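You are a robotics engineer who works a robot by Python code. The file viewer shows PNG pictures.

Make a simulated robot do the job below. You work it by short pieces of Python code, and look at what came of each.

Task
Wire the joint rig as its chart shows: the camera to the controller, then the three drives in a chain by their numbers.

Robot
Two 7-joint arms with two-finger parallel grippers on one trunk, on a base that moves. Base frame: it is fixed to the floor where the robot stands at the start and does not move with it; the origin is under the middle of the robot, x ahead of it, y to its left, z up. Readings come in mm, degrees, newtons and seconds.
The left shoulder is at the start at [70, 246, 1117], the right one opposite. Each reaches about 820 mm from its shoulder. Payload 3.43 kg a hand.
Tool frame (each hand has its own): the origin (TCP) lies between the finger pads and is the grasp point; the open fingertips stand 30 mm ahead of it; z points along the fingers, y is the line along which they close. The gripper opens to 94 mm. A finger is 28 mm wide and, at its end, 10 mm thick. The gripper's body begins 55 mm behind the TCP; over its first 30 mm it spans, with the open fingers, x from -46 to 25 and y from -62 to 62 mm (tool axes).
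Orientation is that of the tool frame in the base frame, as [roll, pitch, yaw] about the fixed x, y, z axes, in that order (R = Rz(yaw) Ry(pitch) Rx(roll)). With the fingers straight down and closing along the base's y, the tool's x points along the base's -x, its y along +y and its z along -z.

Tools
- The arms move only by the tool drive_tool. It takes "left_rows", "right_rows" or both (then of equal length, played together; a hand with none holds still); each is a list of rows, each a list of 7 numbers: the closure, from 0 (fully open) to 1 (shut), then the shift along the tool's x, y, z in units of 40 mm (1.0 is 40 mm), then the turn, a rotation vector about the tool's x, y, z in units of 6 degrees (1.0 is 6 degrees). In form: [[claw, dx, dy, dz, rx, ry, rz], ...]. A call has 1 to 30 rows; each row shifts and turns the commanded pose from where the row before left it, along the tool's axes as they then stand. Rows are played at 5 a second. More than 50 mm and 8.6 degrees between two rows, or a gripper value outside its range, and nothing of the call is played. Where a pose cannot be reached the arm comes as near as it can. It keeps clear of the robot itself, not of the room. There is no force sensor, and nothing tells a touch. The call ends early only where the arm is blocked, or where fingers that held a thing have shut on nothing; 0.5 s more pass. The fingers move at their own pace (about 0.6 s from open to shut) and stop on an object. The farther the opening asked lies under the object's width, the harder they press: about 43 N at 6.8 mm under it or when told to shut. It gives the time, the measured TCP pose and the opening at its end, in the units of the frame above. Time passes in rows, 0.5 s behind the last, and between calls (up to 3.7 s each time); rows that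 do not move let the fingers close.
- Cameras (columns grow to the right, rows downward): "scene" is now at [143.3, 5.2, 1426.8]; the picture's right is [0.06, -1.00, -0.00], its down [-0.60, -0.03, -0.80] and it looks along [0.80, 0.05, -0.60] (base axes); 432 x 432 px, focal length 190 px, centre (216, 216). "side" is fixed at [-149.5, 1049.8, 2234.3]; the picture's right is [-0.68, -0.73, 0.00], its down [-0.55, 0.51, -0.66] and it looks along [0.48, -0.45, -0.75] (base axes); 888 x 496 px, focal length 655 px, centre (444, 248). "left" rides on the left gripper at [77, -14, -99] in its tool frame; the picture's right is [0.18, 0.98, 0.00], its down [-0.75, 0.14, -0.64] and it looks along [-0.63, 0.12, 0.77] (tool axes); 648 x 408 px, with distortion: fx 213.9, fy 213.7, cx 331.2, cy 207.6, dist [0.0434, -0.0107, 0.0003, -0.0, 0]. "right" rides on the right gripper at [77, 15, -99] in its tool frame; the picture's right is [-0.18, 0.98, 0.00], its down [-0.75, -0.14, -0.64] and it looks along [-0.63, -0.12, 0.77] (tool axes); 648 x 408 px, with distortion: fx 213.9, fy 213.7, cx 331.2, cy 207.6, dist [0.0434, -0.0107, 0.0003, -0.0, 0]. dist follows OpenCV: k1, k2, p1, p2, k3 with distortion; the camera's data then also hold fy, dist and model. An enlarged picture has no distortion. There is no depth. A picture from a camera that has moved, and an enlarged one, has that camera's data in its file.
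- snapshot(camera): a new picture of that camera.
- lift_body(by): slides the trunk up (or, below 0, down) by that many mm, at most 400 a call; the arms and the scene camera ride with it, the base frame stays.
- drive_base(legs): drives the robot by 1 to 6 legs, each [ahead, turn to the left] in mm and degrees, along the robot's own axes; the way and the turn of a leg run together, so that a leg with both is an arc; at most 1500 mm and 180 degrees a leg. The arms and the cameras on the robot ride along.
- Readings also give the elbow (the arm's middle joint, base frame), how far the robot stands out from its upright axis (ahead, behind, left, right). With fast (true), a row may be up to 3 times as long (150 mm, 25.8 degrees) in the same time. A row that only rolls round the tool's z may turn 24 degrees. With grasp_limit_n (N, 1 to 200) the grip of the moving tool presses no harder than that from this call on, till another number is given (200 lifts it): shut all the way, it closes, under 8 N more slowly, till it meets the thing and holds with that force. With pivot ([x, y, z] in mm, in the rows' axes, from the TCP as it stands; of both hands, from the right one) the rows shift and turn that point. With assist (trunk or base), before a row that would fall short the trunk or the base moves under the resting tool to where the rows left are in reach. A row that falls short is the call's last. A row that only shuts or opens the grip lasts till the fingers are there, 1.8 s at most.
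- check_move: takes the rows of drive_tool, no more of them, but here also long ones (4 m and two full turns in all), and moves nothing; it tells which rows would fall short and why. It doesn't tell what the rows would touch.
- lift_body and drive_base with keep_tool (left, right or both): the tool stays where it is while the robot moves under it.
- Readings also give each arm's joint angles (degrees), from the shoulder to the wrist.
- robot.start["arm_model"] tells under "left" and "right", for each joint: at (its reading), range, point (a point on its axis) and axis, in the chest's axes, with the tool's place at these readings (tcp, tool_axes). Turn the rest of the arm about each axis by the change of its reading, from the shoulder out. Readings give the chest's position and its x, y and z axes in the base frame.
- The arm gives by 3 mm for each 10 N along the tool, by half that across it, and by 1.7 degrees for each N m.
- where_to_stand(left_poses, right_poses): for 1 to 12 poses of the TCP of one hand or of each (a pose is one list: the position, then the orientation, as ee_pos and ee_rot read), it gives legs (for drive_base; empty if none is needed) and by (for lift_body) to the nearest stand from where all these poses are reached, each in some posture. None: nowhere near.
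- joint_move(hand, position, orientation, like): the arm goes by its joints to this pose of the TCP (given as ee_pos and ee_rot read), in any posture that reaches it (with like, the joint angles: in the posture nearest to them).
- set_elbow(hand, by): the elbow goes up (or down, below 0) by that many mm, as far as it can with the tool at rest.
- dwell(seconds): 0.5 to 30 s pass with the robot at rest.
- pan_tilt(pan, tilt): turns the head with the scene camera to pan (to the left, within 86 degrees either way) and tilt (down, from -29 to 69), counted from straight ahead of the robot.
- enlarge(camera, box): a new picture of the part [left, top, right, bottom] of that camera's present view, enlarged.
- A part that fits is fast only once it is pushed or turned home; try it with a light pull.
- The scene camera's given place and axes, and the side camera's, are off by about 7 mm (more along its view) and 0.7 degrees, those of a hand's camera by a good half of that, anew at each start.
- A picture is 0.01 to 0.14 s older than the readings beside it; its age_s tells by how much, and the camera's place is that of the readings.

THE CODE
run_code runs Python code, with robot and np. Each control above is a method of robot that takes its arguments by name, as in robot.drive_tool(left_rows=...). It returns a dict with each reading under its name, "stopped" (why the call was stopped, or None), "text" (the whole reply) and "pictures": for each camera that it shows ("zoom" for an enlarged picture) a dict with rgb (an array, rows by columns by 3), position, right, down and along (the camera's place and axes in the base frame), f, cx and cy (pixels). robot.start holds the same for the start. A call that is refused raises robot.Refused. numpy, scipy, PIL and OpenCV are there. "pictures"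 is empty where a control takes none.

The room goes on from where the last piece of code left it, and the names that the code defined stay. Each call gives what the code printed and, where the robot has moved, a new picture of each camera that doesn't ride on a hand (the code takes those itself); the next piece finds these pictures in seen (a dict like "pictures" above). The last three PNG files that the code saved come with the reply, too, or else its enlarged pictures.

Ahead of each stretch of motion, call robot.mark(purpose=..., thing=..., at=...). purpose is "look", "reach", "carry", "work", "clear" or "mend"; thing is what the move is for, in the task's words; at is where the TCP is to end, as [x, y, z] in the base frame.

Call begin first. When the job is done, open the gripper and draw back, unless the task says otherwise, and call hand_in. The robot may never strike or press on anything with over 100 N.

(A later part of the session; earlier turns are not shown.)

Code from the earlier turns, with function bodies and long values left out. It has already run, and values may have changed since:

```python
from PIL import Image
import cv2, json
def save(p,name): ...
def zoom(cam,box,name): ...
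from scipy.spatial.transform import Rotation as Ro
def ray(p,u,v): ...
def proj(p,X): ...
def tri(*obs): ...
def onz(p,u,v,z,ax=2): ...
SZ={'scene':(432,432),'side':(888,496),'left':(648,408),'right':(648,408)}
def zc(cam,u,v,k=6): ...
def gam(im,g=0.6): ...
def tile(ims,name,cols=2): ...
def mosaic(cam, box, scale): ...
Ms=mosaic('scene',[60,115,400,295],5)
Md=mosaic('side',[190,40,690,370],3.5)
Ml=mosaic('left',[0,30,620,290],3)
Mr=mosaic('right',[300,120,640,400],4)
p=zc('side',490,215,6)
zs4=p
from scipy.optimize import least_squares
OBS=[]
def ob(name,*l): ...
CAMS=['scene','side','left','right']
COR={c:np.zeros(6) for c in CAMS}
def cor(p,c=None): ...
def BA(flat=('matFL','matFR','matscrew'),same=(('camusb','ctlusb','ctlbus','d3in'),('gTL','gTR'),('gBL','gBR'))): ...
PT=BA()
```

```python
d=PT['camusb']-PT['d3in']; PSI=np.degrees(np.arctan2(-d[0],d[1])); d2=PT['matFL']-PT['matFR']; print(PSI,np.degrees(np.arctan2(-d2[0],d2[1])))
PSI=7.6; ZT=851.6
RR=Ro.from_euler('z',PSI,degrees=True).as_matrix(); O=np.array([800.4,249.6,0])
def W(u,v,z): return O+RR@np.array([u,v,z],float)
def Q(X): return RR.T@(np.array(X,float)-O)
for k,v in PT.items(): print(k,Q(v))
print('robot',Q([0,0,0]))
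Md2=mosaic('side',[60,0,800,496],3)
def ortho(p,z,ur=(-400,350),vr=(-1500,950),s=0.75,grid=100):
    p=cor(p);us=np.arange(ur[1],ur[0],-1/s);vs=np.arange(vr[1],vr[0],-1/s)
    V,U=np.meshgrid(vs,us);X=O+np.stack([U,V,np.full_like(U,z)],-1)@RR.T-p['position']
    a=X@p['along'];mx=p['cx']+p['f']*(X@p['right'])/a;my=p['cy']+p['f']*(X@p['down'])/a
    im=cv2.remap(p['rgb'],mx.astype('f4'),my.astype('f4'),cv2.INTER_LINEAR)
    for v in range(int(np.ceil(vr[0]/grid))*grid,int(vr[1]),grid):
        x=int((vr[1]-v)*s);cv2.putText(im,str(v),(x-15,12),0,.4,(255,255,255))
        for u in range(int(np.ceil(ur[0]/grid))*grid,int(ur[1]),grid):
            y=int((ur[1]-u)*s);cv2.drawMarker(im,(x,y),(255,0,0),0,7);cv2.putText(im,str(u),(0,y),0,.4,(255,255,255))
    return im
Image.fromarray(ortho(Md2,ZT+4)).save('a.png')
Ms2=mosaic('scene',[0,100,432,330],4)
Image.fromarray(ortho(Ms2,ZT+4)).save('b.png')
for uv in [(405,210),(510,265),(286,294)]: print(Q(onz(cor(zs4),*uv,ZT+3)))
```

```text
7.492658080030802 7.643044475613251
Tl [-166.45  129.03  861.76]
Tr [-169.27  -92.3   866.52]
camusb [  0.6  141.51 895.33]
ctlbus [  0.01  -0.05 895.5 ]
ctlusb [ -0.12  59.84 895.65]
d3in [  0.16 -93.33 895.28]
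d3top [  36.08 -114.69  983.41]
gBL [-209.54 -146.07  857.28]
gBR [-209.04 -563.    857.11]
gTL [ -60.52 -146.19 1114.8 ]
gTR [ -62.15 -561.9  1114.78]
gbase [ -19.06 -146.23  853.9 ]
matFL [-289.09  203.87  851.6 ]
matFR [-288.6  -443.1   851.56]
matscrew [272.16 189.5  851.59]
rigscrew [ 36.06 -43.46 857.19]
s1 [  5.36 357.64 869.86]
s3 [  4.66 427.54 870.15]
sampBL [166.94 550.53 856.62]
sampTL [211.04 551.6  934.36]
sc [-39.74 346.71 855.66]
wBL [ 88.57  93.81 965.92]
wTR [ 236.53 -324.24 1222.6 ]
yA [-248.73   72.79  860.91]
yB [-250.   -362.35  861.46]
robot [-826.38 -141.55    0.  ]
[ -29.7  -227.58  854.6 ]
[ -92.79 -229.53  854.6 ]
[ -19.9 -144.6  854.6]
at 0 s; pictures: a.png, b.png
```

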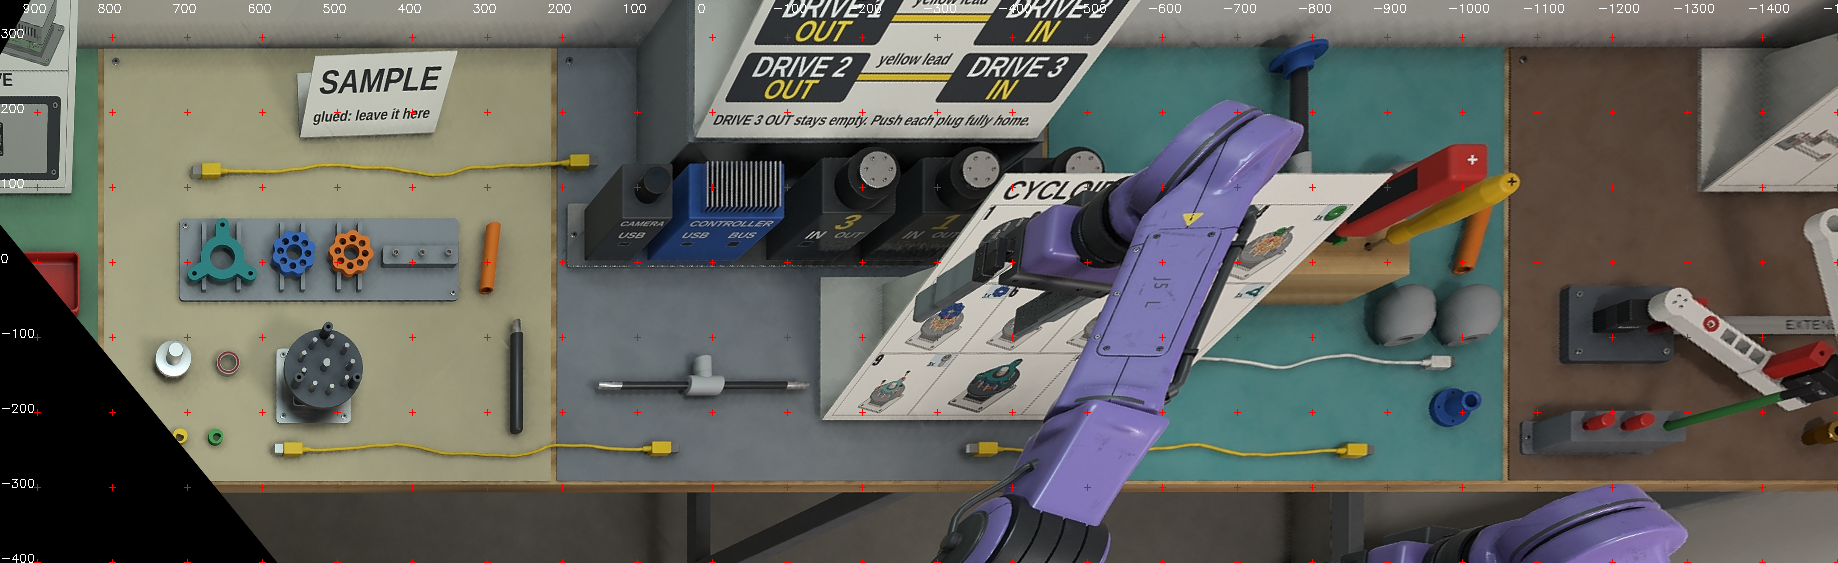

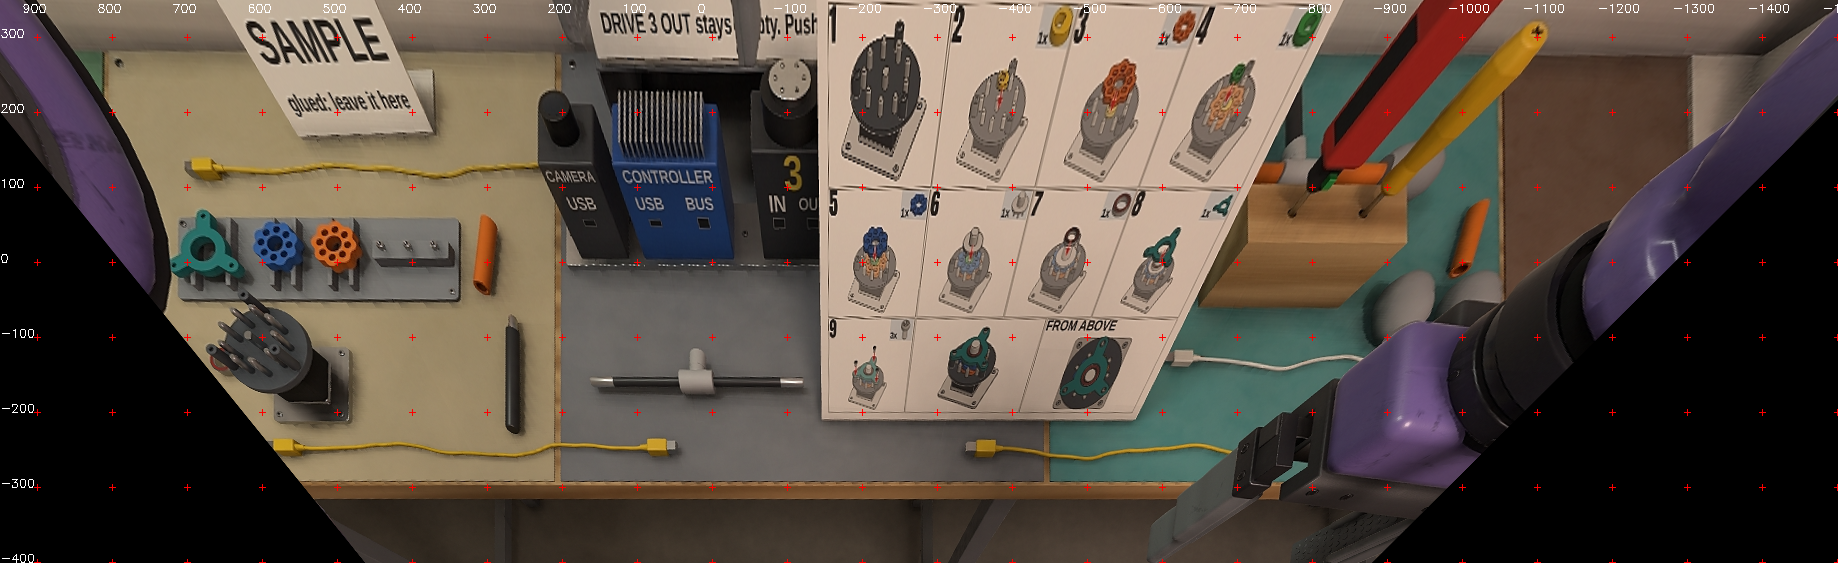

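```python
print('cam lens top',Q(tri((cor(Ms),404,430),(cor(Md),663,716))[0]))
print('cam box top FL',Q(tri((cor(Ms),365,472),(cor(Md),674,783))[0]))
print('ctl top FL',Q(tri((cor(Ms),461,469),(cor(Md),750,712))[0]))
print('fin',Q(tri((cor(Ms),475,450),(cor(Md),751,688))[0]))
print('d1top',Q(onz(cor(Md),978,436,983.4)),'d2top',Q(onz(cor(Md),1067,361,983.4)))
print('d1in',Q(tri((cor(zs4),347,136),(dict(position=W(0,0,895.5),right=RR[:,0],down=RR[:,2],along=RR[:,1],f=1,cx=0,cy=0),0,0))[0]))
print('d3out',Q(tri((cor(zs4),243,226),(dict(position=W(0,0,895.5),right=RR[:,0],down=RR[:,2],along=RR[:,1],f=1,cx=0,cy=0),0,0))[0]))
S0=robot.snapshot(camera='side')['pictures']['side'];S0['cam']='side'
print('leg',Q(onz(cor(S0),541,351,0)))
for uv in [(612,415),(577,456),(686,428),(707,447)]: print('base',onz(cor(S0),*uv,300))
print('red top',Q(tri((cor(Ms),1399,328),(cor(Md),1350,114))[0]),'yel top',Q(tri((cor(Ms),1488,361),(cor(Md),1400,103))[0]))
print('barrel',Q(tri((cor(Ms),1553,556),(cor(Md),1478,229))[0]), 'barrel front',Q(onz(cor(Md),1508,244,ZT+25)))
a=[zc('side',520,165,5),zc('side',705,150,5)]
b=[zc('scene',167,160,4),zc('scene',390,255,4)]
tile([gam(p['rgb'],.7) for p in a],'a.png');tile([cv2.resize(gam(p['rgb'],.7),None,fx=1.5,fy=1.5) for p in b],'b.png')
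```

```text
cam lens top [ 36.48 141.84 965.69]
cam box top FL [  0.03 171.68 944.85]
ctl top FL [ -0.33  86.85 947.83]
fin [  8.97  74.76 959.95]
d1top [  36.29 -239.01  983.4 ] d2top [  37.14 -363.44  983.4 ]
d1in [  -0.07 -216.81  895.46]
d3out [   0.1  -135.6   895.56]
leg [-201.15 -438.06    0.  ]
base [233.76 -25.65 300.  ]
base [222.33 164.19 300.  ]
base [  45.98 -160.4   300.  ]
base [ -34.34 -153.17  300.  ]
red top [ -17.88 -702.41 1076.48] yel top [ -22.54 -789.29 1046.15]
barrel [ -80.97 -891.99  876.17] barrel front [-116.07 -888.85  876.6 ]
at 0 s; pictures: a.png, b.png
```

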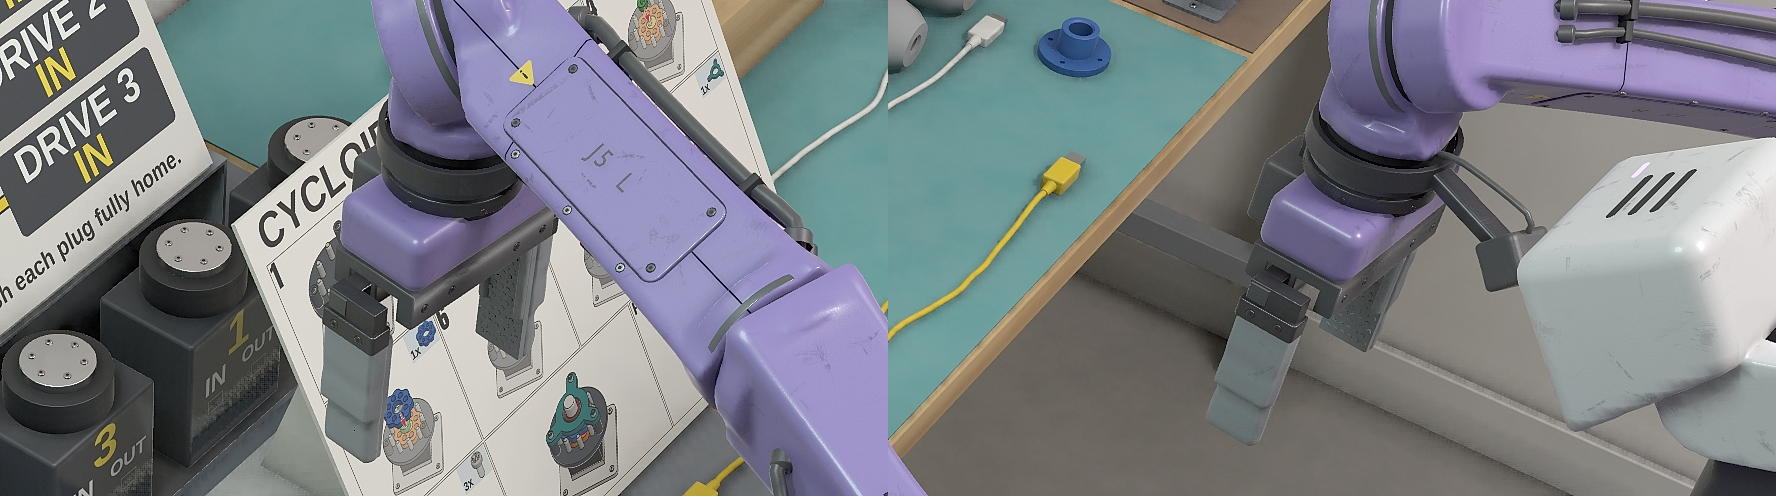

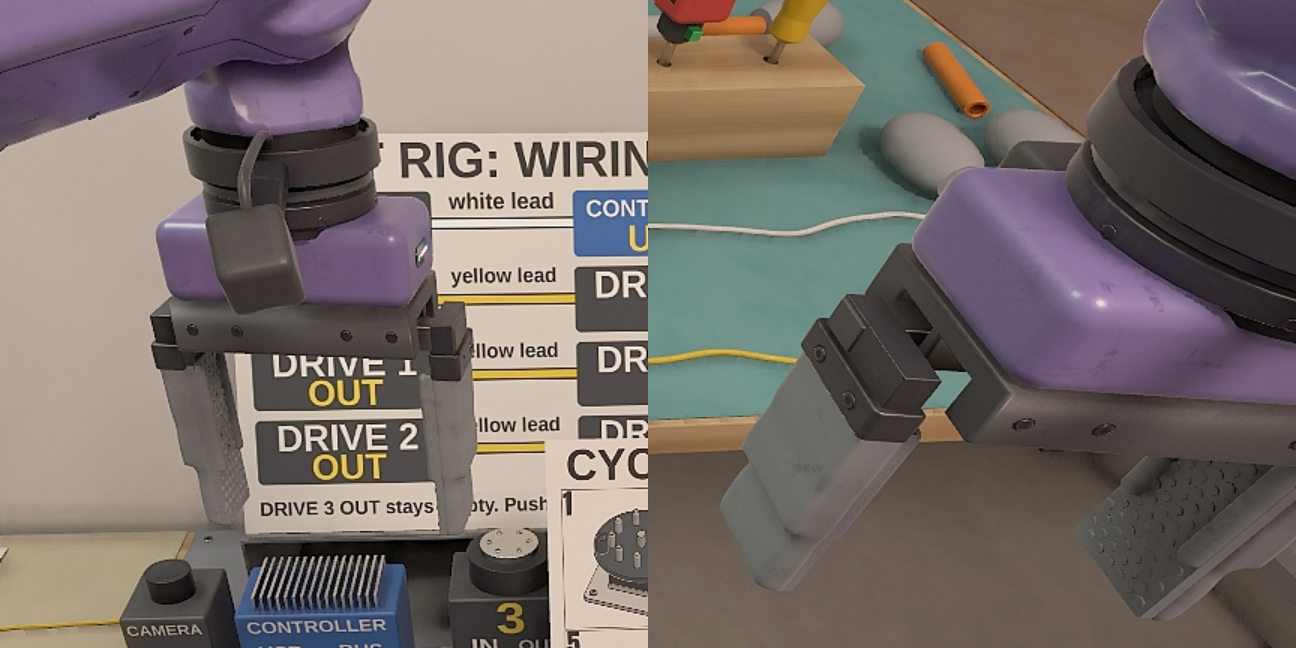

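```python
pa=zc('left',398,82,12); pb=zc('side',345,448,16); pw=zc('side',634,106,16)
for uv in [(229,143),(303,148),(286,240),(212,235)]: print('t',Q(onz(cor(pa),*uv,ZT+10.5)))
for uv in [(210,144),(196,222)]: print('tip',Q(onz(cor(pa),*uv,ZT+9)))
for uv in [(308,131),(482,140),(458,265),(284,256)]: print('b',Q(onz(cor(pa),*uv,ZT+12)))
for uv in [(388,250),(445,300),(391,355),(333,305)]: print('t',Q(onz(cor(pb),*uv,ZT+10.5)))
X=onz(cor(pb),391,355,ZT+10.5); print([proj(cor(pb),X-[0,0,h]) for h in (6,7,8,9)])
for uv in [(382,240),(506,110),(580,172),(456,303)]: print('b',Q(onz(cor(pb),*uv,ZT+12.5)))
X=onz(cor(pb),456,303,ZT+12.5); print([proj(cor(pb),X-[0,0,h]) for h in (11,12,13,14)])
pw1=zc('scene',316,238.5,24)
tile([pw['rgb'],pw1['rgb']],'a.png')
AM=robot.start['arm_model']
def fk(h,q,full=False):
    m=AM[h];R=np.eye(3);t=np.zeros(3);ax=[];pt=[]
    for i in range(7):
        a=np.array(m['axis'][i]);a=a/np.linalg.norm(a);p=np.array(m['point'][i])
        ax.append(R@a);pt.append(R@p+t)
        Ri=cv2.Rodrigues(a*np.radians(q[i]-m['at'][i]))[0]
        t=t+R@(p-Ri@p);R=R@Ri
    P=R@np.array(m['tcp'])+t;T=R@np.array(m['tool_axes']).T
    return (P,T,np.array(ax),np.array(pt)) if full else (P,T)
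def ik(h,P,T,q0,it=60):
    q=np.array(q0,float);rg=np.array(AM[h]['range'])
    for _ in range(it):
        p,t,ax,pt=fk(h,q,True);e=np.r_[(P-p)/200,cv2.Rodrigues(T@t.T)[0].ravel()]
        if np.linalg.norm(e)<1e-3:break
        J=np.r_[np.cross(ax,p-pt).T/200,ax.T]
        w=np.clip(np.minimum(q-rg[:,0],rg[:,1]-q)/20,.03,1)
        dq=w*(J.T@np.linalg.solve((J*w)@J.T+1e-3*np.eye(6),e))
        dq=np.degrees(dq);dq*=min(1,12/abs(dq).max());q=np.clip(q+dq,rg[:,0]+1,rg[:,1]-1)
    return q,np.linalg.norm(e)
def TR(yaw,tilt):
    # tool axes in the rig frame: plug points along yaw (0 = into the rig), the hand leans back by tilt
    return Ro.from_euler('z',yaw,degrees=True).as_matrix()@Ro.from_euler('y',-tilt,degrees=True).as_matrix()@np.diag([-1.,1,-1])
print(TR(0,20))
def pose(u,v,z,yaw,tilt): return list(W(u,v,z))+list(Ro.from_matrix(RR@TR(yaw,tilt)).as_euler('xyz',degrees=True))
print(robot.where_to_stand(left_poses=[pose(-129,-640,885,90,15)],right_poses=[pose(-133,-955,885,-90,15)])['text'])
print(robot.where_to_stand(left_poses=[pose(-25,141,925,0,15)],right_poses=[pose(-25,60,925,0,15)])['text'])
print(robot.where_to_stand(left_poses=[pose(122,660,885,90,15)],right_poses=[pose(133,195,885,-90,15)])['text'])
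```

```text
t [-254.58   47.37  862.1 ]
t [-254.53   58.24  862.1 ]
t [-242.7    58.66  862.1 ]
t [-242.76   47.57  862.1 ]
tip [-254.08   45.01  860.6 ]
tip [-244.05   45.19  860.6 ]
b [-256.9    58.03  863.6 ]
b [-257.15   83.41  863.6 ]
b [-241.1    84.54  863.6 ]
b [-240.88   58.46  863.6 ]
t [-244.56  574.71  862.1 ]
t [-256.18  574.86  862.1 ]
t [-256.1   585.48  862.1 ]
t [-244.42  585.46  862.1 ]
[array([396.16, 373.32]), array([397.01, 376.37]), array([397.87, 379.41]), array([398.72, 382.44])]
b [-243.68  574.7   864.1 ]
b [-243.34  549.53  864.1 ]
b [-258.23  549.52  864.1 ]
b [-258.54  574.69  864.1 ]
[array([465.04, 336.73]), array([465.86, 339.78]), array([466.68, 342.83]), array([467.49, 345.87])]
[[-0.94  0.    0.34]
 [ 0.    1.    0.  ]
 [-0.34  0.   -0.94]]
legs: [[0.0, -45.0], [424.3, 0.0], [0.0, 30.0]]
by: 0.0
legs: [[0.0, 53.1], [375.0, 0.0], [0.0, -53.1]]
by: 0.0
legs: [[0.0, 45.0], [636.4, 0.0], [0.0, -45.0]]
by: 0.0
at 0 s; pictures: scene, side, a.png
```

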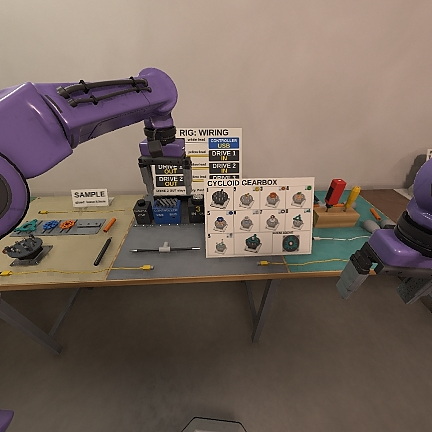

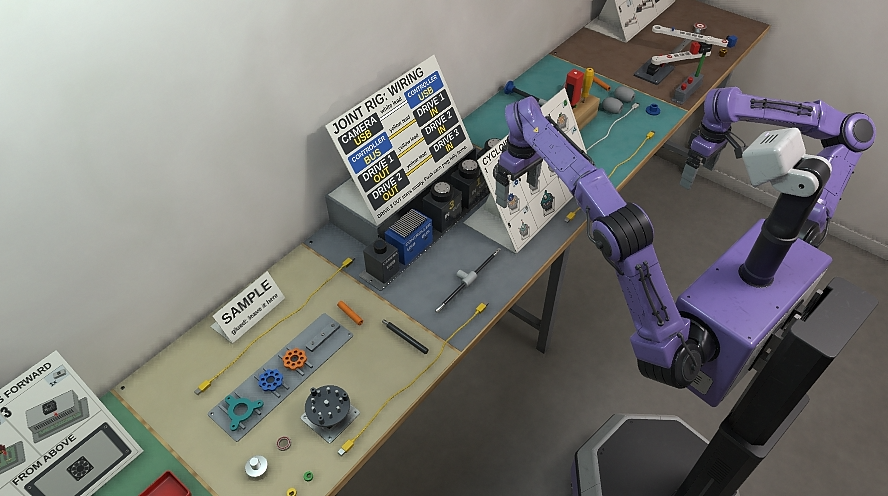

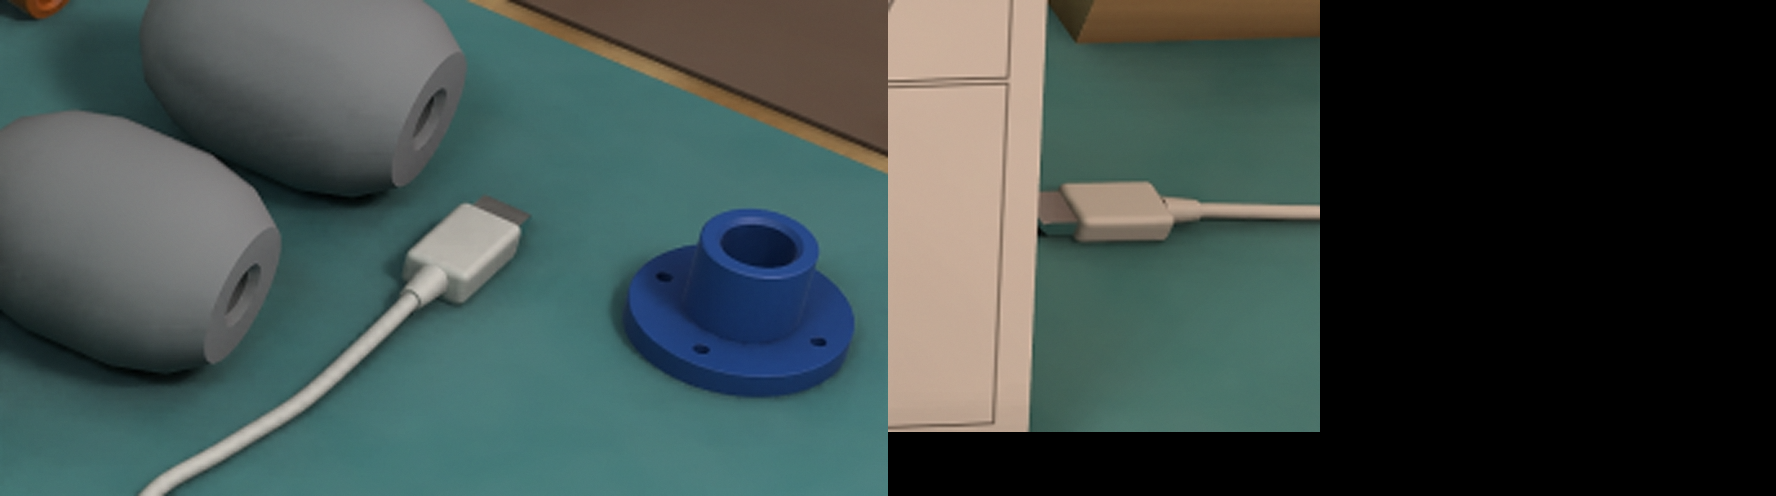

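```python
print(robot.check_move(left_rows=[[0,2,0,0,0,0,-15],[0,0,0,0,0,0,-5],[0,0,0,0,0,0,-5]]))
def Rz(a): return Ro.from_euler('z',a,degrees=True).as_matrix()
def sols(h,stand,P,T,cz=1117,flip=False,q0=None):
    B=Rz(stand[2]);c=np.array([stand[0],stand[1],cz]);Pc=B.T@(np.array(P)-c);Tc=B.T@T
    best=None
    for q7 in (-90,0,90,150):
        q=[150,25,25,80,20,-112,q7] if not flip else [150,25,25,80,-60,112,q7]
        if q0 is not None: q=q0
        q,e=ik(h,Pc,Tc,q,100)
        if best is None or e<best[1]-1e-3: best=(q,e)
    q,e=best;pt=fk(h,q,True)[3]
    return np.round(q),round(e,3),'elb',np.round(c+B@pt[3]),'wr',np.round(c+B@pt[5])
for st in [(-580,-520,-35),(-600,-600,-25),(-620,-680,-15)]:
    print(st)
    for fl in (False,True):
        print(' L',*sols('left',st,(-129,-636,883),TR(90,15),flip=fl))
        print(' R',*sols('right',st,(-150,-900,883),TR(-90,15),flip=fl))
for st in [(-570,-220,28),(-570,-150,20)]:
    print(st)
    for fl in (False,True):
        print(' L',*sols('left',st,(-22,141,922),TR(0,15),flip=fl))
        print(' R',*sols('right',st,(-22,60,922),TR(0,15),flip=fl))
for st in [(-570,-220,-12),(-600,-300,-5),(-650,-300,0)]:
    print(st)
    for fl in (False,True):
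        print(' B1',*sols('left',st,(-250,-372,883),TR(90,18),flip=fl))
        print(' B2',*sols('right',st,(-250,-400,883),TR(-90,18),flip=fl))
        print(' ch',*sols('right',st,(-68,-354,1102),TR(0,-30),cz=1250,flip=fl))
print('barrel2 front',Q(onz(cor(pw),430,118,ZT+25)),Q(onz(cor(pw),243,294,ZT+25)),'W2',Q(onz(cor(pw),463,240,ZT+9)))
```

```text
{'stopped': None, 'text': "left hand would fall short: row 3 (row 3: the arm would meet the robot's body; short by 0.0 mm and 8.0 degrees; another posture of the arm reaches the last pose; with assist the robot looks for a place from which the rows are in reach)", 'left hand would fall short': "row 3 (row 3: the arm would meet the robot's body; short by 0.0 mm and 8.0 degrees; another posture of the arm reaches the last pose; with assist the robot looks for a place from which the rows are in reach)", 'pictures': {}}
(-580, -520, -35)
 L [ 124.   26.   42.  108.  -40.  -82. -151.] 0.0 elb [-128. -405. 1251.] wr [-129. -685. 1067.]
 R [130. -22.  13.  78.  -1. -55. 106.] 0.0 elb [-415. -796. 1265.] wr [-150. -851. 1067.]
 L [ 63.  39. 112. 108.  10. 153. -55.] 0.001 elb [-108. -353. 1018.] wr [-129. -685. 1067.]
 R [  75.   16.  102.   78.   17.  125. -111.] 0.0 elb [-466. -964. 1050.] wr [-150. -851. 1067.]
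(-600, -600, -25)
 L [ 123.   27.   44.  108.  -44.  -84. -158.] 0.0 elb [-170. -403. 1243.] wr [-129. -685. 1067.]
 R [135. -22.  14.  87.  -1. -53. 115.] 0.001 elb [-404. -836. 1286.] wr [-150. -851. 1067.]
 L [ 63.  39. 112. 108.   6. 154. -66.] 0.0 elb [-164. -355. 1018.] wr [-129. -685. 1067.]
 R [  68.   20.  110.   87.    2.  140. -110.] 0.0 elb [ -431. -1029.  1019.] wr [-150. -851. 1067.]
(-620, -680, -15)
 L [ 119.   29.   48.  105.  -47.  -88. -166.] 0.0 elb [-225. -407. 1228.] wr [-129. -685. 1067.]
 R [  75.   24.   99.   92.  -64. -133. -171.] 0.001 elb [ -381. -1094.  1052.] wr [-150. -851. 1067.]
 L [ 63.  37. 113. 105.   1. 154. -80.] 0.0 elb [-232. -370. 1015.] wr [-129. -685. 1067.]
 R [  62.   20.  116.   92.  -13.  154. -112.] 0.0 elb [ -391. -1074.   996.] wr [-150. -851. 1067.]
(-570, -220, 28)
 L [124. -18.   4.  63.  27. -53.  -4.] 0.0 elb [-366.   65. 1247.] wr [ -71.  141. 1106.]
 R [125. -22.  17.  62.  -1. -62.  82.] 0.001 elb [-242. -192. 1247.] wr [ -71.   60. 1106.]
 L [ 66.   9. 131.  63.   9. 115. 152.] 0.001 elb [-393.  178. 1018.] wr [ -71.  141. 1106.]
 R [  90.    6.   87.   62.   44.  104. -128.] 0.0 elb [-135. -269. 1117.] wr [ -71.   60. 1106.]
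(-570, -150, 20)
 L [134. -19.   4.  79.  29. -44.  -3.] 0.0 elb [-351.   91. 1284.] wr [ -71.  141. 1106.]
 R [130. -22.  21.  71.  -4. -56.  77.] 0.0 elb [-254. -171. 1267.] wr [ -71.   60. 1106.]
 L [ 115.   18.   51.   79.   97.   63. -167.] 0.0 elb [-364.  258. 1221.] wr [ -71.  141. 1106.]
 R [  92.    8.   85.   71.   47.  102. -128.] 0.0 elb [-143. -267. 1125.] wr [ -71.   60. 1106.]
(-570, -220, -12)
 B1 [ 119.  -15.   59.   90.  -27.  -88. -147.] 0.0 elb [-231. -143. 1236.] wr [-250. -431. 1064.]
 B2 [ 121.   22.   54.  127.  -55.  -88. -163.] 0.0 elb [-330. -613. 1244.] wr [-250. -341. 1064.]
 ch [ 120.  -21.   11.   49.   49. -122.   53.] 0.0 elb [-289. -418. 1360.] wr [  27. -354. 1267.]
 B1 [ 71.  -5.  97.  90.   9. 155. -51.] 0.0 elb [-196. -101. 1026.] wr [-250. -431. 1064.]
 B2 [ 67.  34. 100. 127.   0. 157. -82.] 0.0 elb [-349. -660. 1022.] wr [-250. -341. 1064.]
 ch [ 94.   2.  84.  49.  54. 149. 157.] 0.0 elb [-266. -519. 1270.] wr [  27. -354. 1267.]
(-600, -300, -5)
 B1 [ 119.   -8.   59.   98.  -34.  -87. -152.] 0.0 elb [-261. -147. 1243.] wr [-250. -431. 1064.]
 B2 [ 121.   13.   56.  119.  -48.  -86. -159.] 0.0 elb [-301. -616. 1251.] wr [-250. -341. 1064.]
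 ch [ 113.  -21.   11.   36.   54. -129.   66.] 0.0 elb [-285. -464. 1326.] wr [  27. -354. 1267.]
 B1 [ 71.   3.  97.  98.   6. 157. -60.] 0.0 elb [-236.  -98. 1024.] wr [-250. -431. 1064.]
 B2 [ 69.  25.  99. 119.   2. 158. -74.] 0.0 elb [-304. -670. 1023.] wr [-250. -341. 1064.]
 ch [106. -10.  47.  36. 103. 133. 162.] 0.0 elb [-271. -503. 1309.] wr [  27. -354. 1267.]
(-650, -300, 0)
 B1 [ 114.  -12.   59.   84.  -33.  -93. -160.] 0.0 elb [-321. -140. 1217.] wr [-250. -431. 1064.]
 B2 [ 120.   19.   53.  114.  -49.  -88. -163.] 0.0 elb [-326. -617. 1241.] wr [-250. -341. 1064.]
 ch [  99.  -13.   30.   15.   41. -146.   81.] 0.04 elb [-301. -465. 1269.] wr [  17. -359. 1268.]
 B1 [ 71.  -4.  99.  84.   0. 157. -73.] 0.0 elb [-308. -102. 1027.] wr [-250. -431. 1064.]
 B2 [ 68.  30. 102. 114.   1. 157. -79.] 0.0 elb [-331. -665. 1023.] wr [-250. -341. 1064.]
 ch [ 98. -17.   4.  12. 128. 149. 139.] 0.047 elb [-303. -458. 1262.] wr [  17. -355. 1268.]
barrel2 front [-114.44 -977.75  876.6 ] [-114.43 -893.05  876.6 ] W2 [-134.31 -963.35  860.6 ]
at 0 s; pictures: scene, side
```

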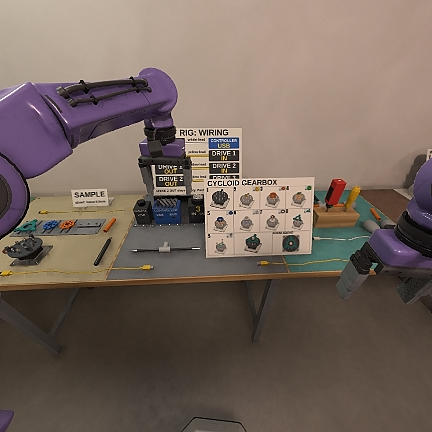

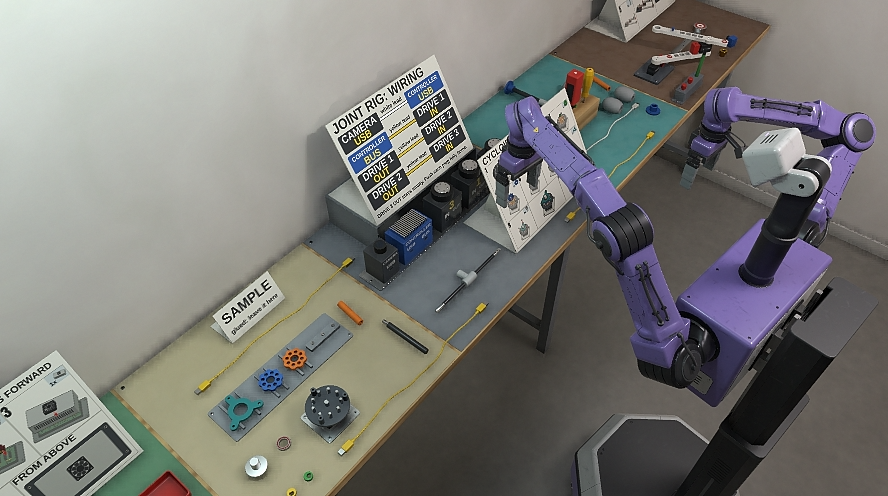

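```python
ST=dict(robot.start)
def upd(r):
    for k,v in r.items():
        if k not in('pictures','text'): ST[k]=v
    if r.get('stopped'): print('STOPPED:',r['stopped'])
    return r
def cur(h):
    return Q(ST[h+'_ee_pos']),RR.T@Ro.from_euler('xyz',ST[h+'_ee_rot'],degrees=True).as_matrix()
def stand():
    c=Q(ST['chest position']);a=np.array(ST['chest axes'])[0]
    return np.array([c[0],c[1],np.degrees(np.arctan2(a[1],a[0]))-PSI,c[2]])
def ytr(T):
    e=Ro.from_matrix(T@np.diag([-1.,1,-1])).as_euler('ZYX',degrees=True);return np.array([e[0],-e[1],e[2]])
def show(hs=('left','right')):
    print('t',ST['time'],'stand',stand())
    for h in hs:
        P,T=cur(h);print(h,P,ytr(T),'w',ST[h+'_gripper_width'],'q',np.round(ST[h+'_joint angles']),'elb',np.round(Q(ST[h+'_elbow'])))
def simlegs(s,legs):
    u,v,h=s[:3]
    for a,t in legs:
        c=a*np.sinc(t/360);u+=c*np.cos(np.radians(h+t/2));v+=c*np.sin(np.radians(h+t/2));h+=t
    return np.array([u,v,h])
def legs_to(goal,a1,a2,t0,d0,s=None):
    s=stand() if s is None else s
    f=lambda x:[[a1,x[0]],[x[1],0],[a2,goal[2]-s[2]-x[0]]]
    x=least_squares(lambda x:simlegs(s,f(x))[:2]-goal[:2],[t0,d0]).x
    return [[round(float(a),1),round(float(t),1)] for a,t in f(x)]
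legs=legs_to([-660,-650,-20],70,70,-70,400);print(legs)
robot.mark(purpose='reach',thing='white lead',at=list(W(-129,-636,885)))
r=upd(robot.drive_base(legs=legs));print(r['text']);show()
```

```text
[[70.0, -71.9], [419.1, 0.0], [70.0, 59.5]]
time: 8.7
left_ee_pos: [809.1, -504.3, 1199.6]
left_ee_rot: [179.9, 0.0, 163.3]
left_gripper_width: 94.0
left_joint angles: [149.0, 1.5, 18.4, 58.9, 26.0, -112.0, 51.5]
left_elbow: [519.2, -332.8, 1352.9]
right_ee_pos: [465.3, -846.0, 1145.7]
right_ee_rot: [179.9, 0.1, 163.5]
right_gripper_width: 94.3
right_joint angles: [169.2, 65.9, 47.2, 125.0, -4.6, -127.2, 96.9]
right_elbow: [186.7, -1014.7, 1250.1]
trunk travel left (down, up): [-697.0, 143.0]
robot x, y, heading: [218.6, -500.9, -16.7]
stands out: [627.0, 272.0, 309.0, 578.0]
chest position: [220.1, -499.7, 1117.1]
chest axes: [[0.9583, -0.2859, -0.0003], [0.2859, 0.9583, -0.0002], [0.0004, 0.0001, 1.0]]
head pan, tilt: [3.3, 37.2]
t 8.7 stand [-674.3  -665.97  -24.21 1117.1 ]
left [ -91.08 -748.43 1199.6 ] [-24.3  -0.    0.1] w 94.0 q [ 149.    2.   18.   59.   26. -112.   52.] elb [-356. -540. 1353.]
right [ -477.06 -1041.66  1145.7 ] [-24.1   0.1   0.1] w 94.3 q [ 169.   66.   47.  125.   -5. -127.   97.] elb [ -776. -1172.  1250.]
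at 9 s; pictures: scene, side
```

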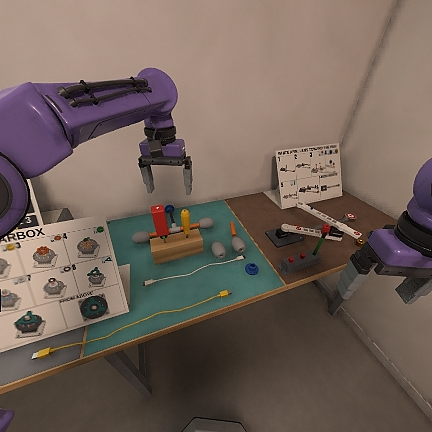

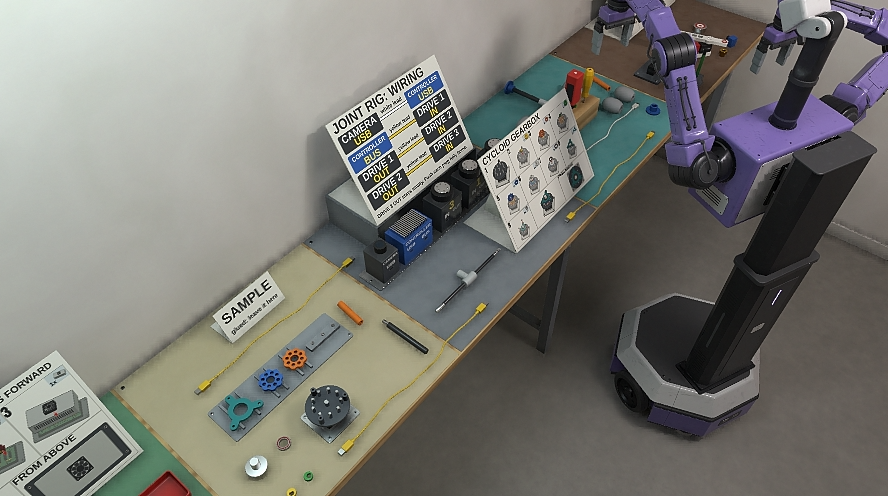

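```python
Ms3=mosaic('scene',[0,190,300,380],5); save(Ms3,'a.png')
Ml3=mosaic('left',[130,20,640,290],3); save(Ml3,'b.png')
Md3=mosaic('side',[480,60,690,230],5); save(Md3,'c.png')
for n in ('gBR','gTR','matFR','yB'): print(n,proj(cor(Ms3),PT[n]),proj(cor(Ml3),PT[n]),proj(cor(Md3),PT[n]))
```

```text
gBR [639.67 613.95] [ 950.15 -220.49] [571.01 575.03]
gTR [508.94 131.32] [1277.36  310.57] [424.48 139.61]
matFR [387.6  850.53] [1337.85 -692.66] [581.37 742.64]
yB [213.17 821.69] [1572.74 -606.92] [455.93 776.46]
at 9 s; pictures: a.png, b.png, c.png
```

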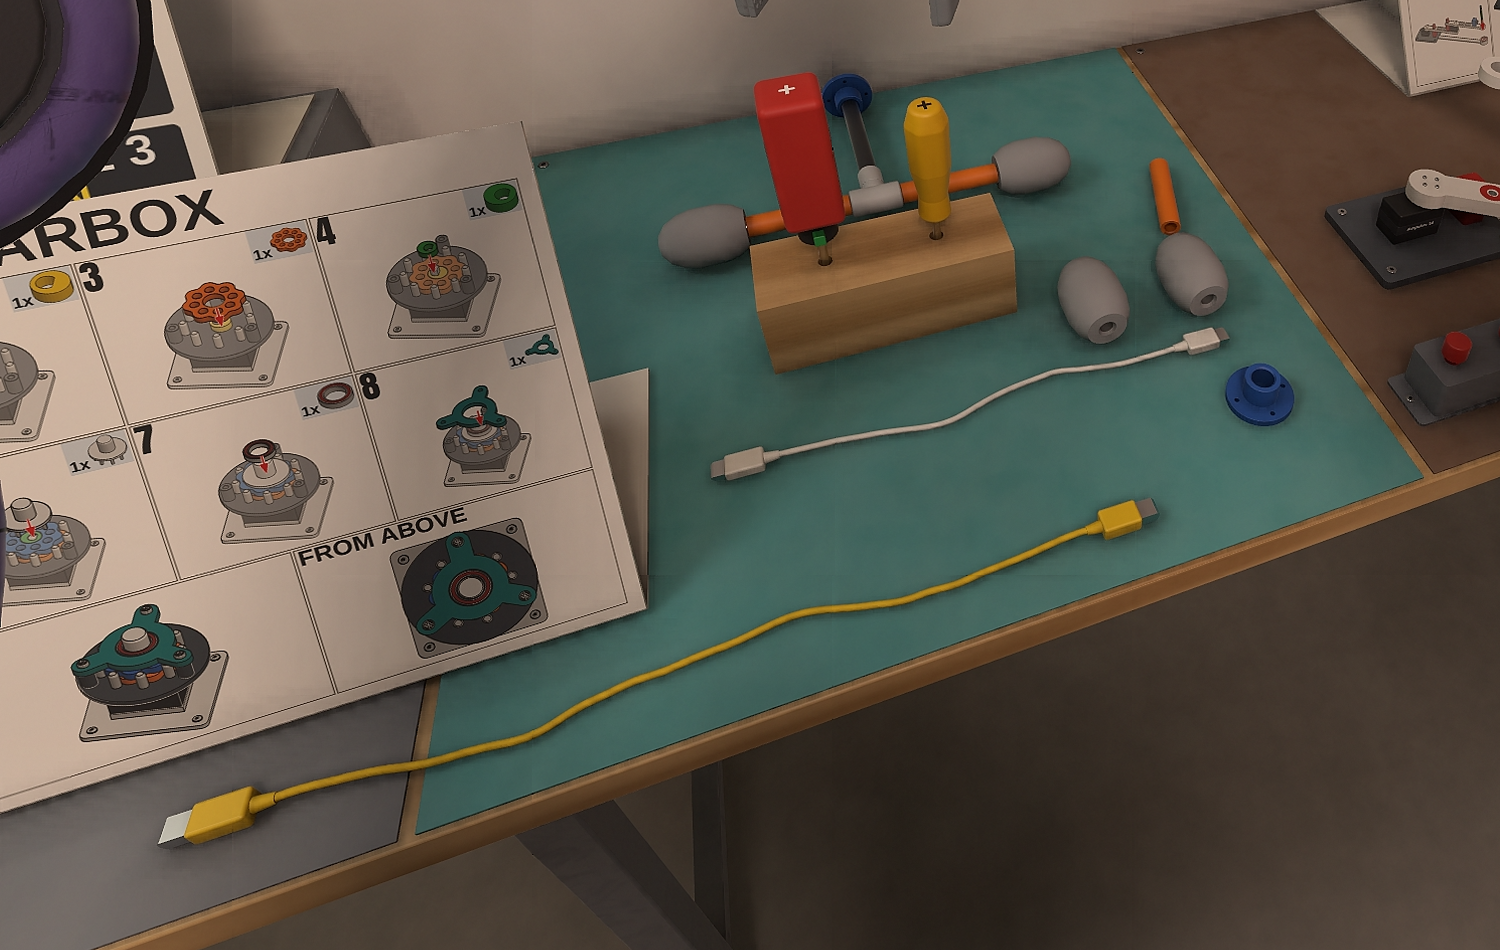

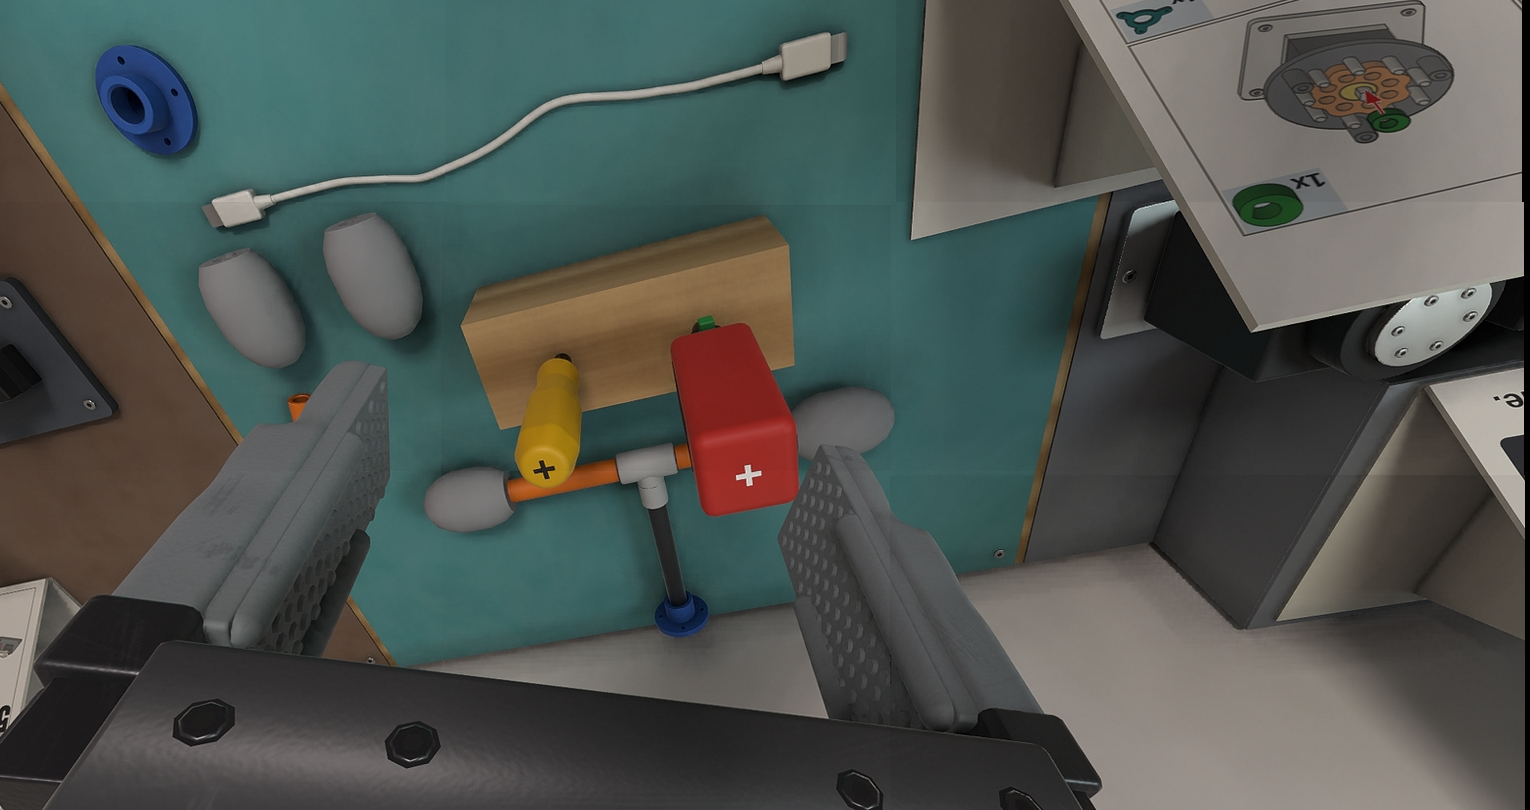

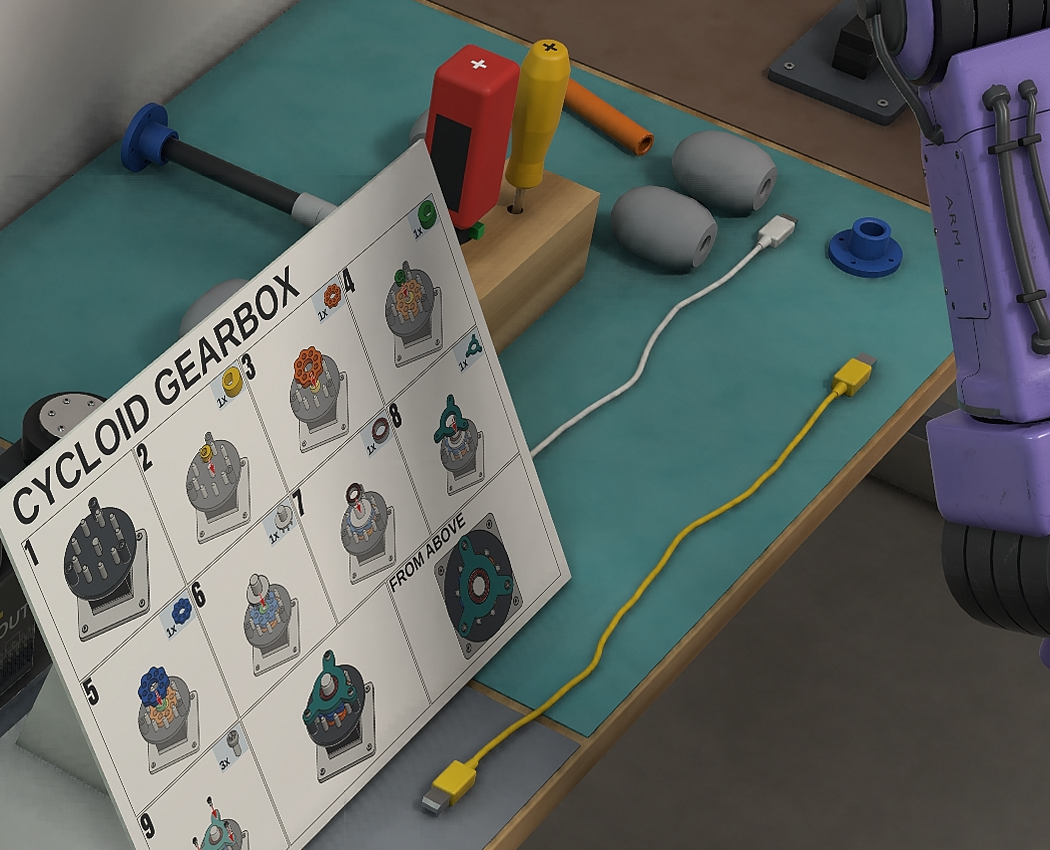

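```python
ob('gBR',(Ms3,646,608),(Md3,571,577))
ob('gTR',(Ms3,521,123),(Ml3,1256,329))
ob('matFR',(Ms3,397,841),(Md3,580,742))
ob('yB',(Ms3,220,813))
ob('red',(Ms,1399,328),(Md3,478,64),(Ms3,786.5,89.5),(Ml3,748.5,475))
ob('yel',(Ms,1488,361),(Md3,550,46.5),(Ms3,924.5,104.5),(Ml3,544,469))
ob('W1',(Ms,1284,616.5),(Ms3,744,462),(Ml3,806,57))
ob('W2',(Md3,776.5,229.5),(Ms3,1202,339.5),(Ml3,235,209))
ob('B2',(Md3,852,372.5),(Ms3,1121,517.5))
ob('gbaseR',(Ms3,648,369),(Ml3,912,239))
ob('tscrew',(Ms3,543,164),(Ml3,999,553))
ob('blk',(Ms,1500,499),(Md3,600,194),(Ms3,1013,247),(Ml3,461,325))
ob('lscrew',(Md3,883,102),(Ms3,1391,269),(Ml3,5,301))
ob('lscrew2',(Md3,789,65),(Ms3,1342,211),(Ml3,89,404))
ob('above',(Ms,1154,642),(Ml,267,232),(Mr,246,496),(Ms3,469.5,587),(Md3,480,586))
PT=BA(flat=('matFL','matFR','matscrew','tscrew'))
for k,v in PT.items(): print(k,Q(v))
```

```text
scene [  0.36   5.14 -14.25  -0.19  -0.81  -1.12]
side [-3.56 -1.16 -5.08  0.64 -0.29  0.19]
left [ 0.05  0.68  3.47 -0.41  0.14 -0.25]
right [-2.07 -0.28 -1.17 -0.06 -0.35 -0.19]
rms 0.5996497713471185 [('yB', 'scene', array([ 0.71, -2.01])), ('blk', 'scene', array([-0.69,  2.09]))]
B2 [-247.99 -857.12  856.75]
Tl [-163.9   130.32  857.94]
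Tr [-166.68  -92.36  863.31]
W1 [-123.97 -628.83  855.44]
W2 [-129.43 -972.46  853.98]
above [-184.76 -481.43  892.8 ]
blk [ -49.99 -844.08  919.8 ]
camusb [  4.3  143.26 892.06]
ctlbus [  3.9    0.74 892.34]
ctlusb [  3.68  61.04 892.45]
d3in [  4.27 -93.26 892.11]
d3top [  40.17 -114.54  981.18]
gBL [-207.08 -146.53  854.04]
gBR [-206.12 -566.08  853.85]
gTL [ -57.2  -146.12 1113.39]
gTR [ -56.52 -565.84 1113.43]
gbase [ -14.79 -146.83  850.15]
gbaseR [ -15.46 -565.46  852.07]
lscrew [ -116.61 -1151.9    859.04]
lscrew2 [  -40.26 -1152.27   858.82]
matFL [-287.56  205.33  847.76]
matFR [-285.85 -445.91  847.99]
matscrew [278.29 192.08 847.97]
red [ -13.46 -706.6  1074.91]
rigscrew [ 39.66 -43.11 854.58]
s1 [  9.09 360.9  865.82]
s3 [  8.34 431.33 866.  ]
sampBL [171.96 555.63 852.29]
sampTL [216.26 556.85 930.82]
sc [-36.34 349.79 851.47]
tscrew [ 277.9  -468.33  848.08]
wBL [ 93.01  95.43 963.18]
wTR [ 241.83 -324.52 1223.14]
yA [-246.69   73.58  857.  ]
yB [-247.5  -363.99  858.73]
yel [ -17.98 -794.11 1045.25]
at 9 s; pictures: none, as the robot has not moved
```

```python
O=np.r_[PT['ctlbus'][:2],0];ZT=848.0
CH0={k:Q(PT[k]) for k in('gBL','gBR','gTL','gTR','gbase','gbaseR')};print(CH0)
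from scipy.interpolate import PchipInterpolator
CL={'left':0.,'right':0.}
def claw(w): return float(np.clip(1-w/94.,0,1))
def curve(h,wps):
    P0,T0=cur(h);Ps=[P0]+[np.array(w[0],float) for w in wps];Ts=[T0]
    for w in wps: Ts.append(Ts[-1] if w[1] is None else w[1])
    E=np.unwrap(np.radians([ytr(T) for T in Ts]),axis=0)
    L=[0]
    for i in range(len(wps)):
        L.append(L[-1]+max(np.linalg.norm(Ps[i+1]-Ps[i]),5.3*np.degrees(Ro.from_matrix(Ts[i].T@Ts[i+1]).magnitude()),1e-3))
    L=np.array(L)/L[-1];fp=PchipInterpolator(L,np.array(Ps));fe=PchipInterpolator(L,E)
    def f(s):
        e=fe(s);return fp(s),Ro.from_euler('ZYX',[e[0],-e[1],e[2]]).as_matrix()@np.diag([-1.,1,-1])
    return f
def ease(n):
    k=np.arange(n)+.5;v=np.minimum(1,np.minimum((k+.3)/2.3,(n-k+.3)/2.8));return np.r_[0,np.cumsum(v)/v.sum()]
def plan(left=None,right=None,lw=None,rw=None,step=45,rot=8.3,nmin=1):
    H={h:w for h,w in(('left',left),('right',right)) if w is not None};F={h:curve(h,w) for h,w in H.items()};Wd={'left':lw,'right':rw}
    for n in range(nmin,200):
        s=ease(n);rows={};ok=True
        for h,f in F.items():
            ps=[f(min(x,1)) for x in s];rr=[];c1=CL[h] if Wd[h] is None else claw(Wd[h])
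            for i in range(n):
                (P,T),(P2,T2)=ps[i],ps[i+1];d=T.T@(P2-P);rv=np.degrees(Ro.from_matrix(T.T@T2).as_rotvec())
                if np.linalg.norm(d)>step or np.linalg.norm(rv)>rot: ok=False;break
                m=max(1,min(n,4,int(abs(c1-CL[h])*94/6)))
                rr.append([CL[h]+(c1-CL[h])*min(1,(i+1)/m)]+list(d/40)+list(rv/6))
            if not ok:break
            rows[h+'_rows']=[[float(x) for x in r] for r in rr]
        if ok:return rows
def go(check=True,dry=False,extra={},**kw):
    rows=plan(**kw);n=len(next(iter(rows.values())))
    for i in range(0,n,30):
        part={k:v[i:i+30] for k,v in rows.items()}
        if check:
            c=robot.check_move(**part)['text']
            if dry or 'fall short' in c and 'no row' not in c: print(n,'rows CHECK:',c);return False
        r=upd(robot.drive_tool(**part,**extra))
        for k,v in part.items(): CL[k[:-5]]=v[-1][0]
        ex=[l for l in r['text'].split('\n') if l.split(':')[0] not in robot.start]
        if ex:print(ex)
        if r['stopped']:return False
    return True
def grip(h,w,**kw):
    r=upd(robot.drive_tool(**{h+'_rows':[[claw(w),0,0,0,0,0,0]]},**kw));CL[h]=claw(w);print(h,'width',ST[h+'_gripper_width'])
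mv=dict(left=[((-175,-700,1110),TR(25,4)),((-135,-645,945),TR(90,10))],lw=40,right=[((-260,-1000,1040),TR(-65,10))],rw=40)
go(dry=True,**mv)
```

```text
{'gBL': array([-210.98, -147.27,  854.04]), 'gBR': array([-210.02, -566.83,  853.85]), 'gTL': array([ -61.1 , -146.86, 1113.39]), 'gTR': array([ -60.43, -566.58, 1113.43]), 'gbase': array([ -18.69, -147.57,  850.15]), 'gbaseR': array([ -19.36, -566.2 ,  852.07])}
16 rows CHECK: every row is in reach
at 9 s; pictures: scene, side
```

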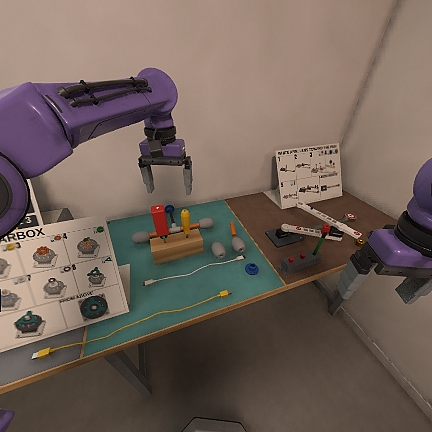

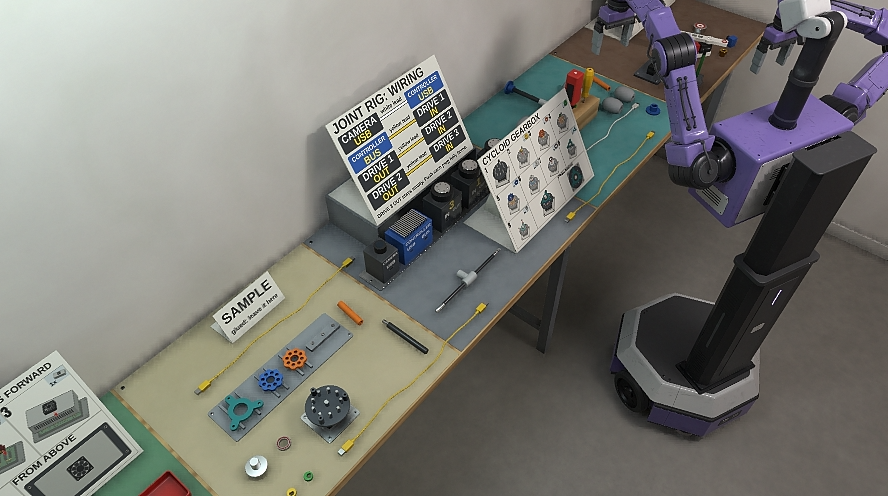

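```python
def mark(p,t,at): robot.mark(purpose=p,thing=t,at=[float(x) for x in W(*at)])
def snap(c):
    p=robot.snapshot(camera=c)['pictures'][c];p['cam']=c;return p
def look(c,X,k=6):
    b=snap(c);u,v=proj(cor(b),W(*X));return zc(c,u,v,k)
mark('reach','white lead, first plug',(-128,-640,882))
go(check=False,**mv);show()
l=snap('left');pl=look('left',(-128,-625,855),6);ps=look('scene',(-128,-640,960),3)
tile([l['rgb'],pl['rgb'],ps['rgb'],snap('right')['rgb']],'a.png')
```

```text
["left joints allow a turn about the tool's z of: [360.0, -20.0]", "right joints allow a turn about the tool's z of: [100.0, -340.0]"]
t 12.4 stand [-678.44 -666.98  -24.21 1117.4 ]
left [-136.05 -644.82  944.8 ] [90.1 10.   0.4] w 40.1 q [149. -12.  -3. 104.  20. -58. 131.] elb [-383. -596. 1343.]
right [-260.24 -998.71 1039.  ] [-65.    9.9   0. ] w 40.0 q [133.  28.  55.  97. -36. -93. 124.] elb [ -573. -1109.  1285.]
at 12 s; pictures: scene, side, a.png
```

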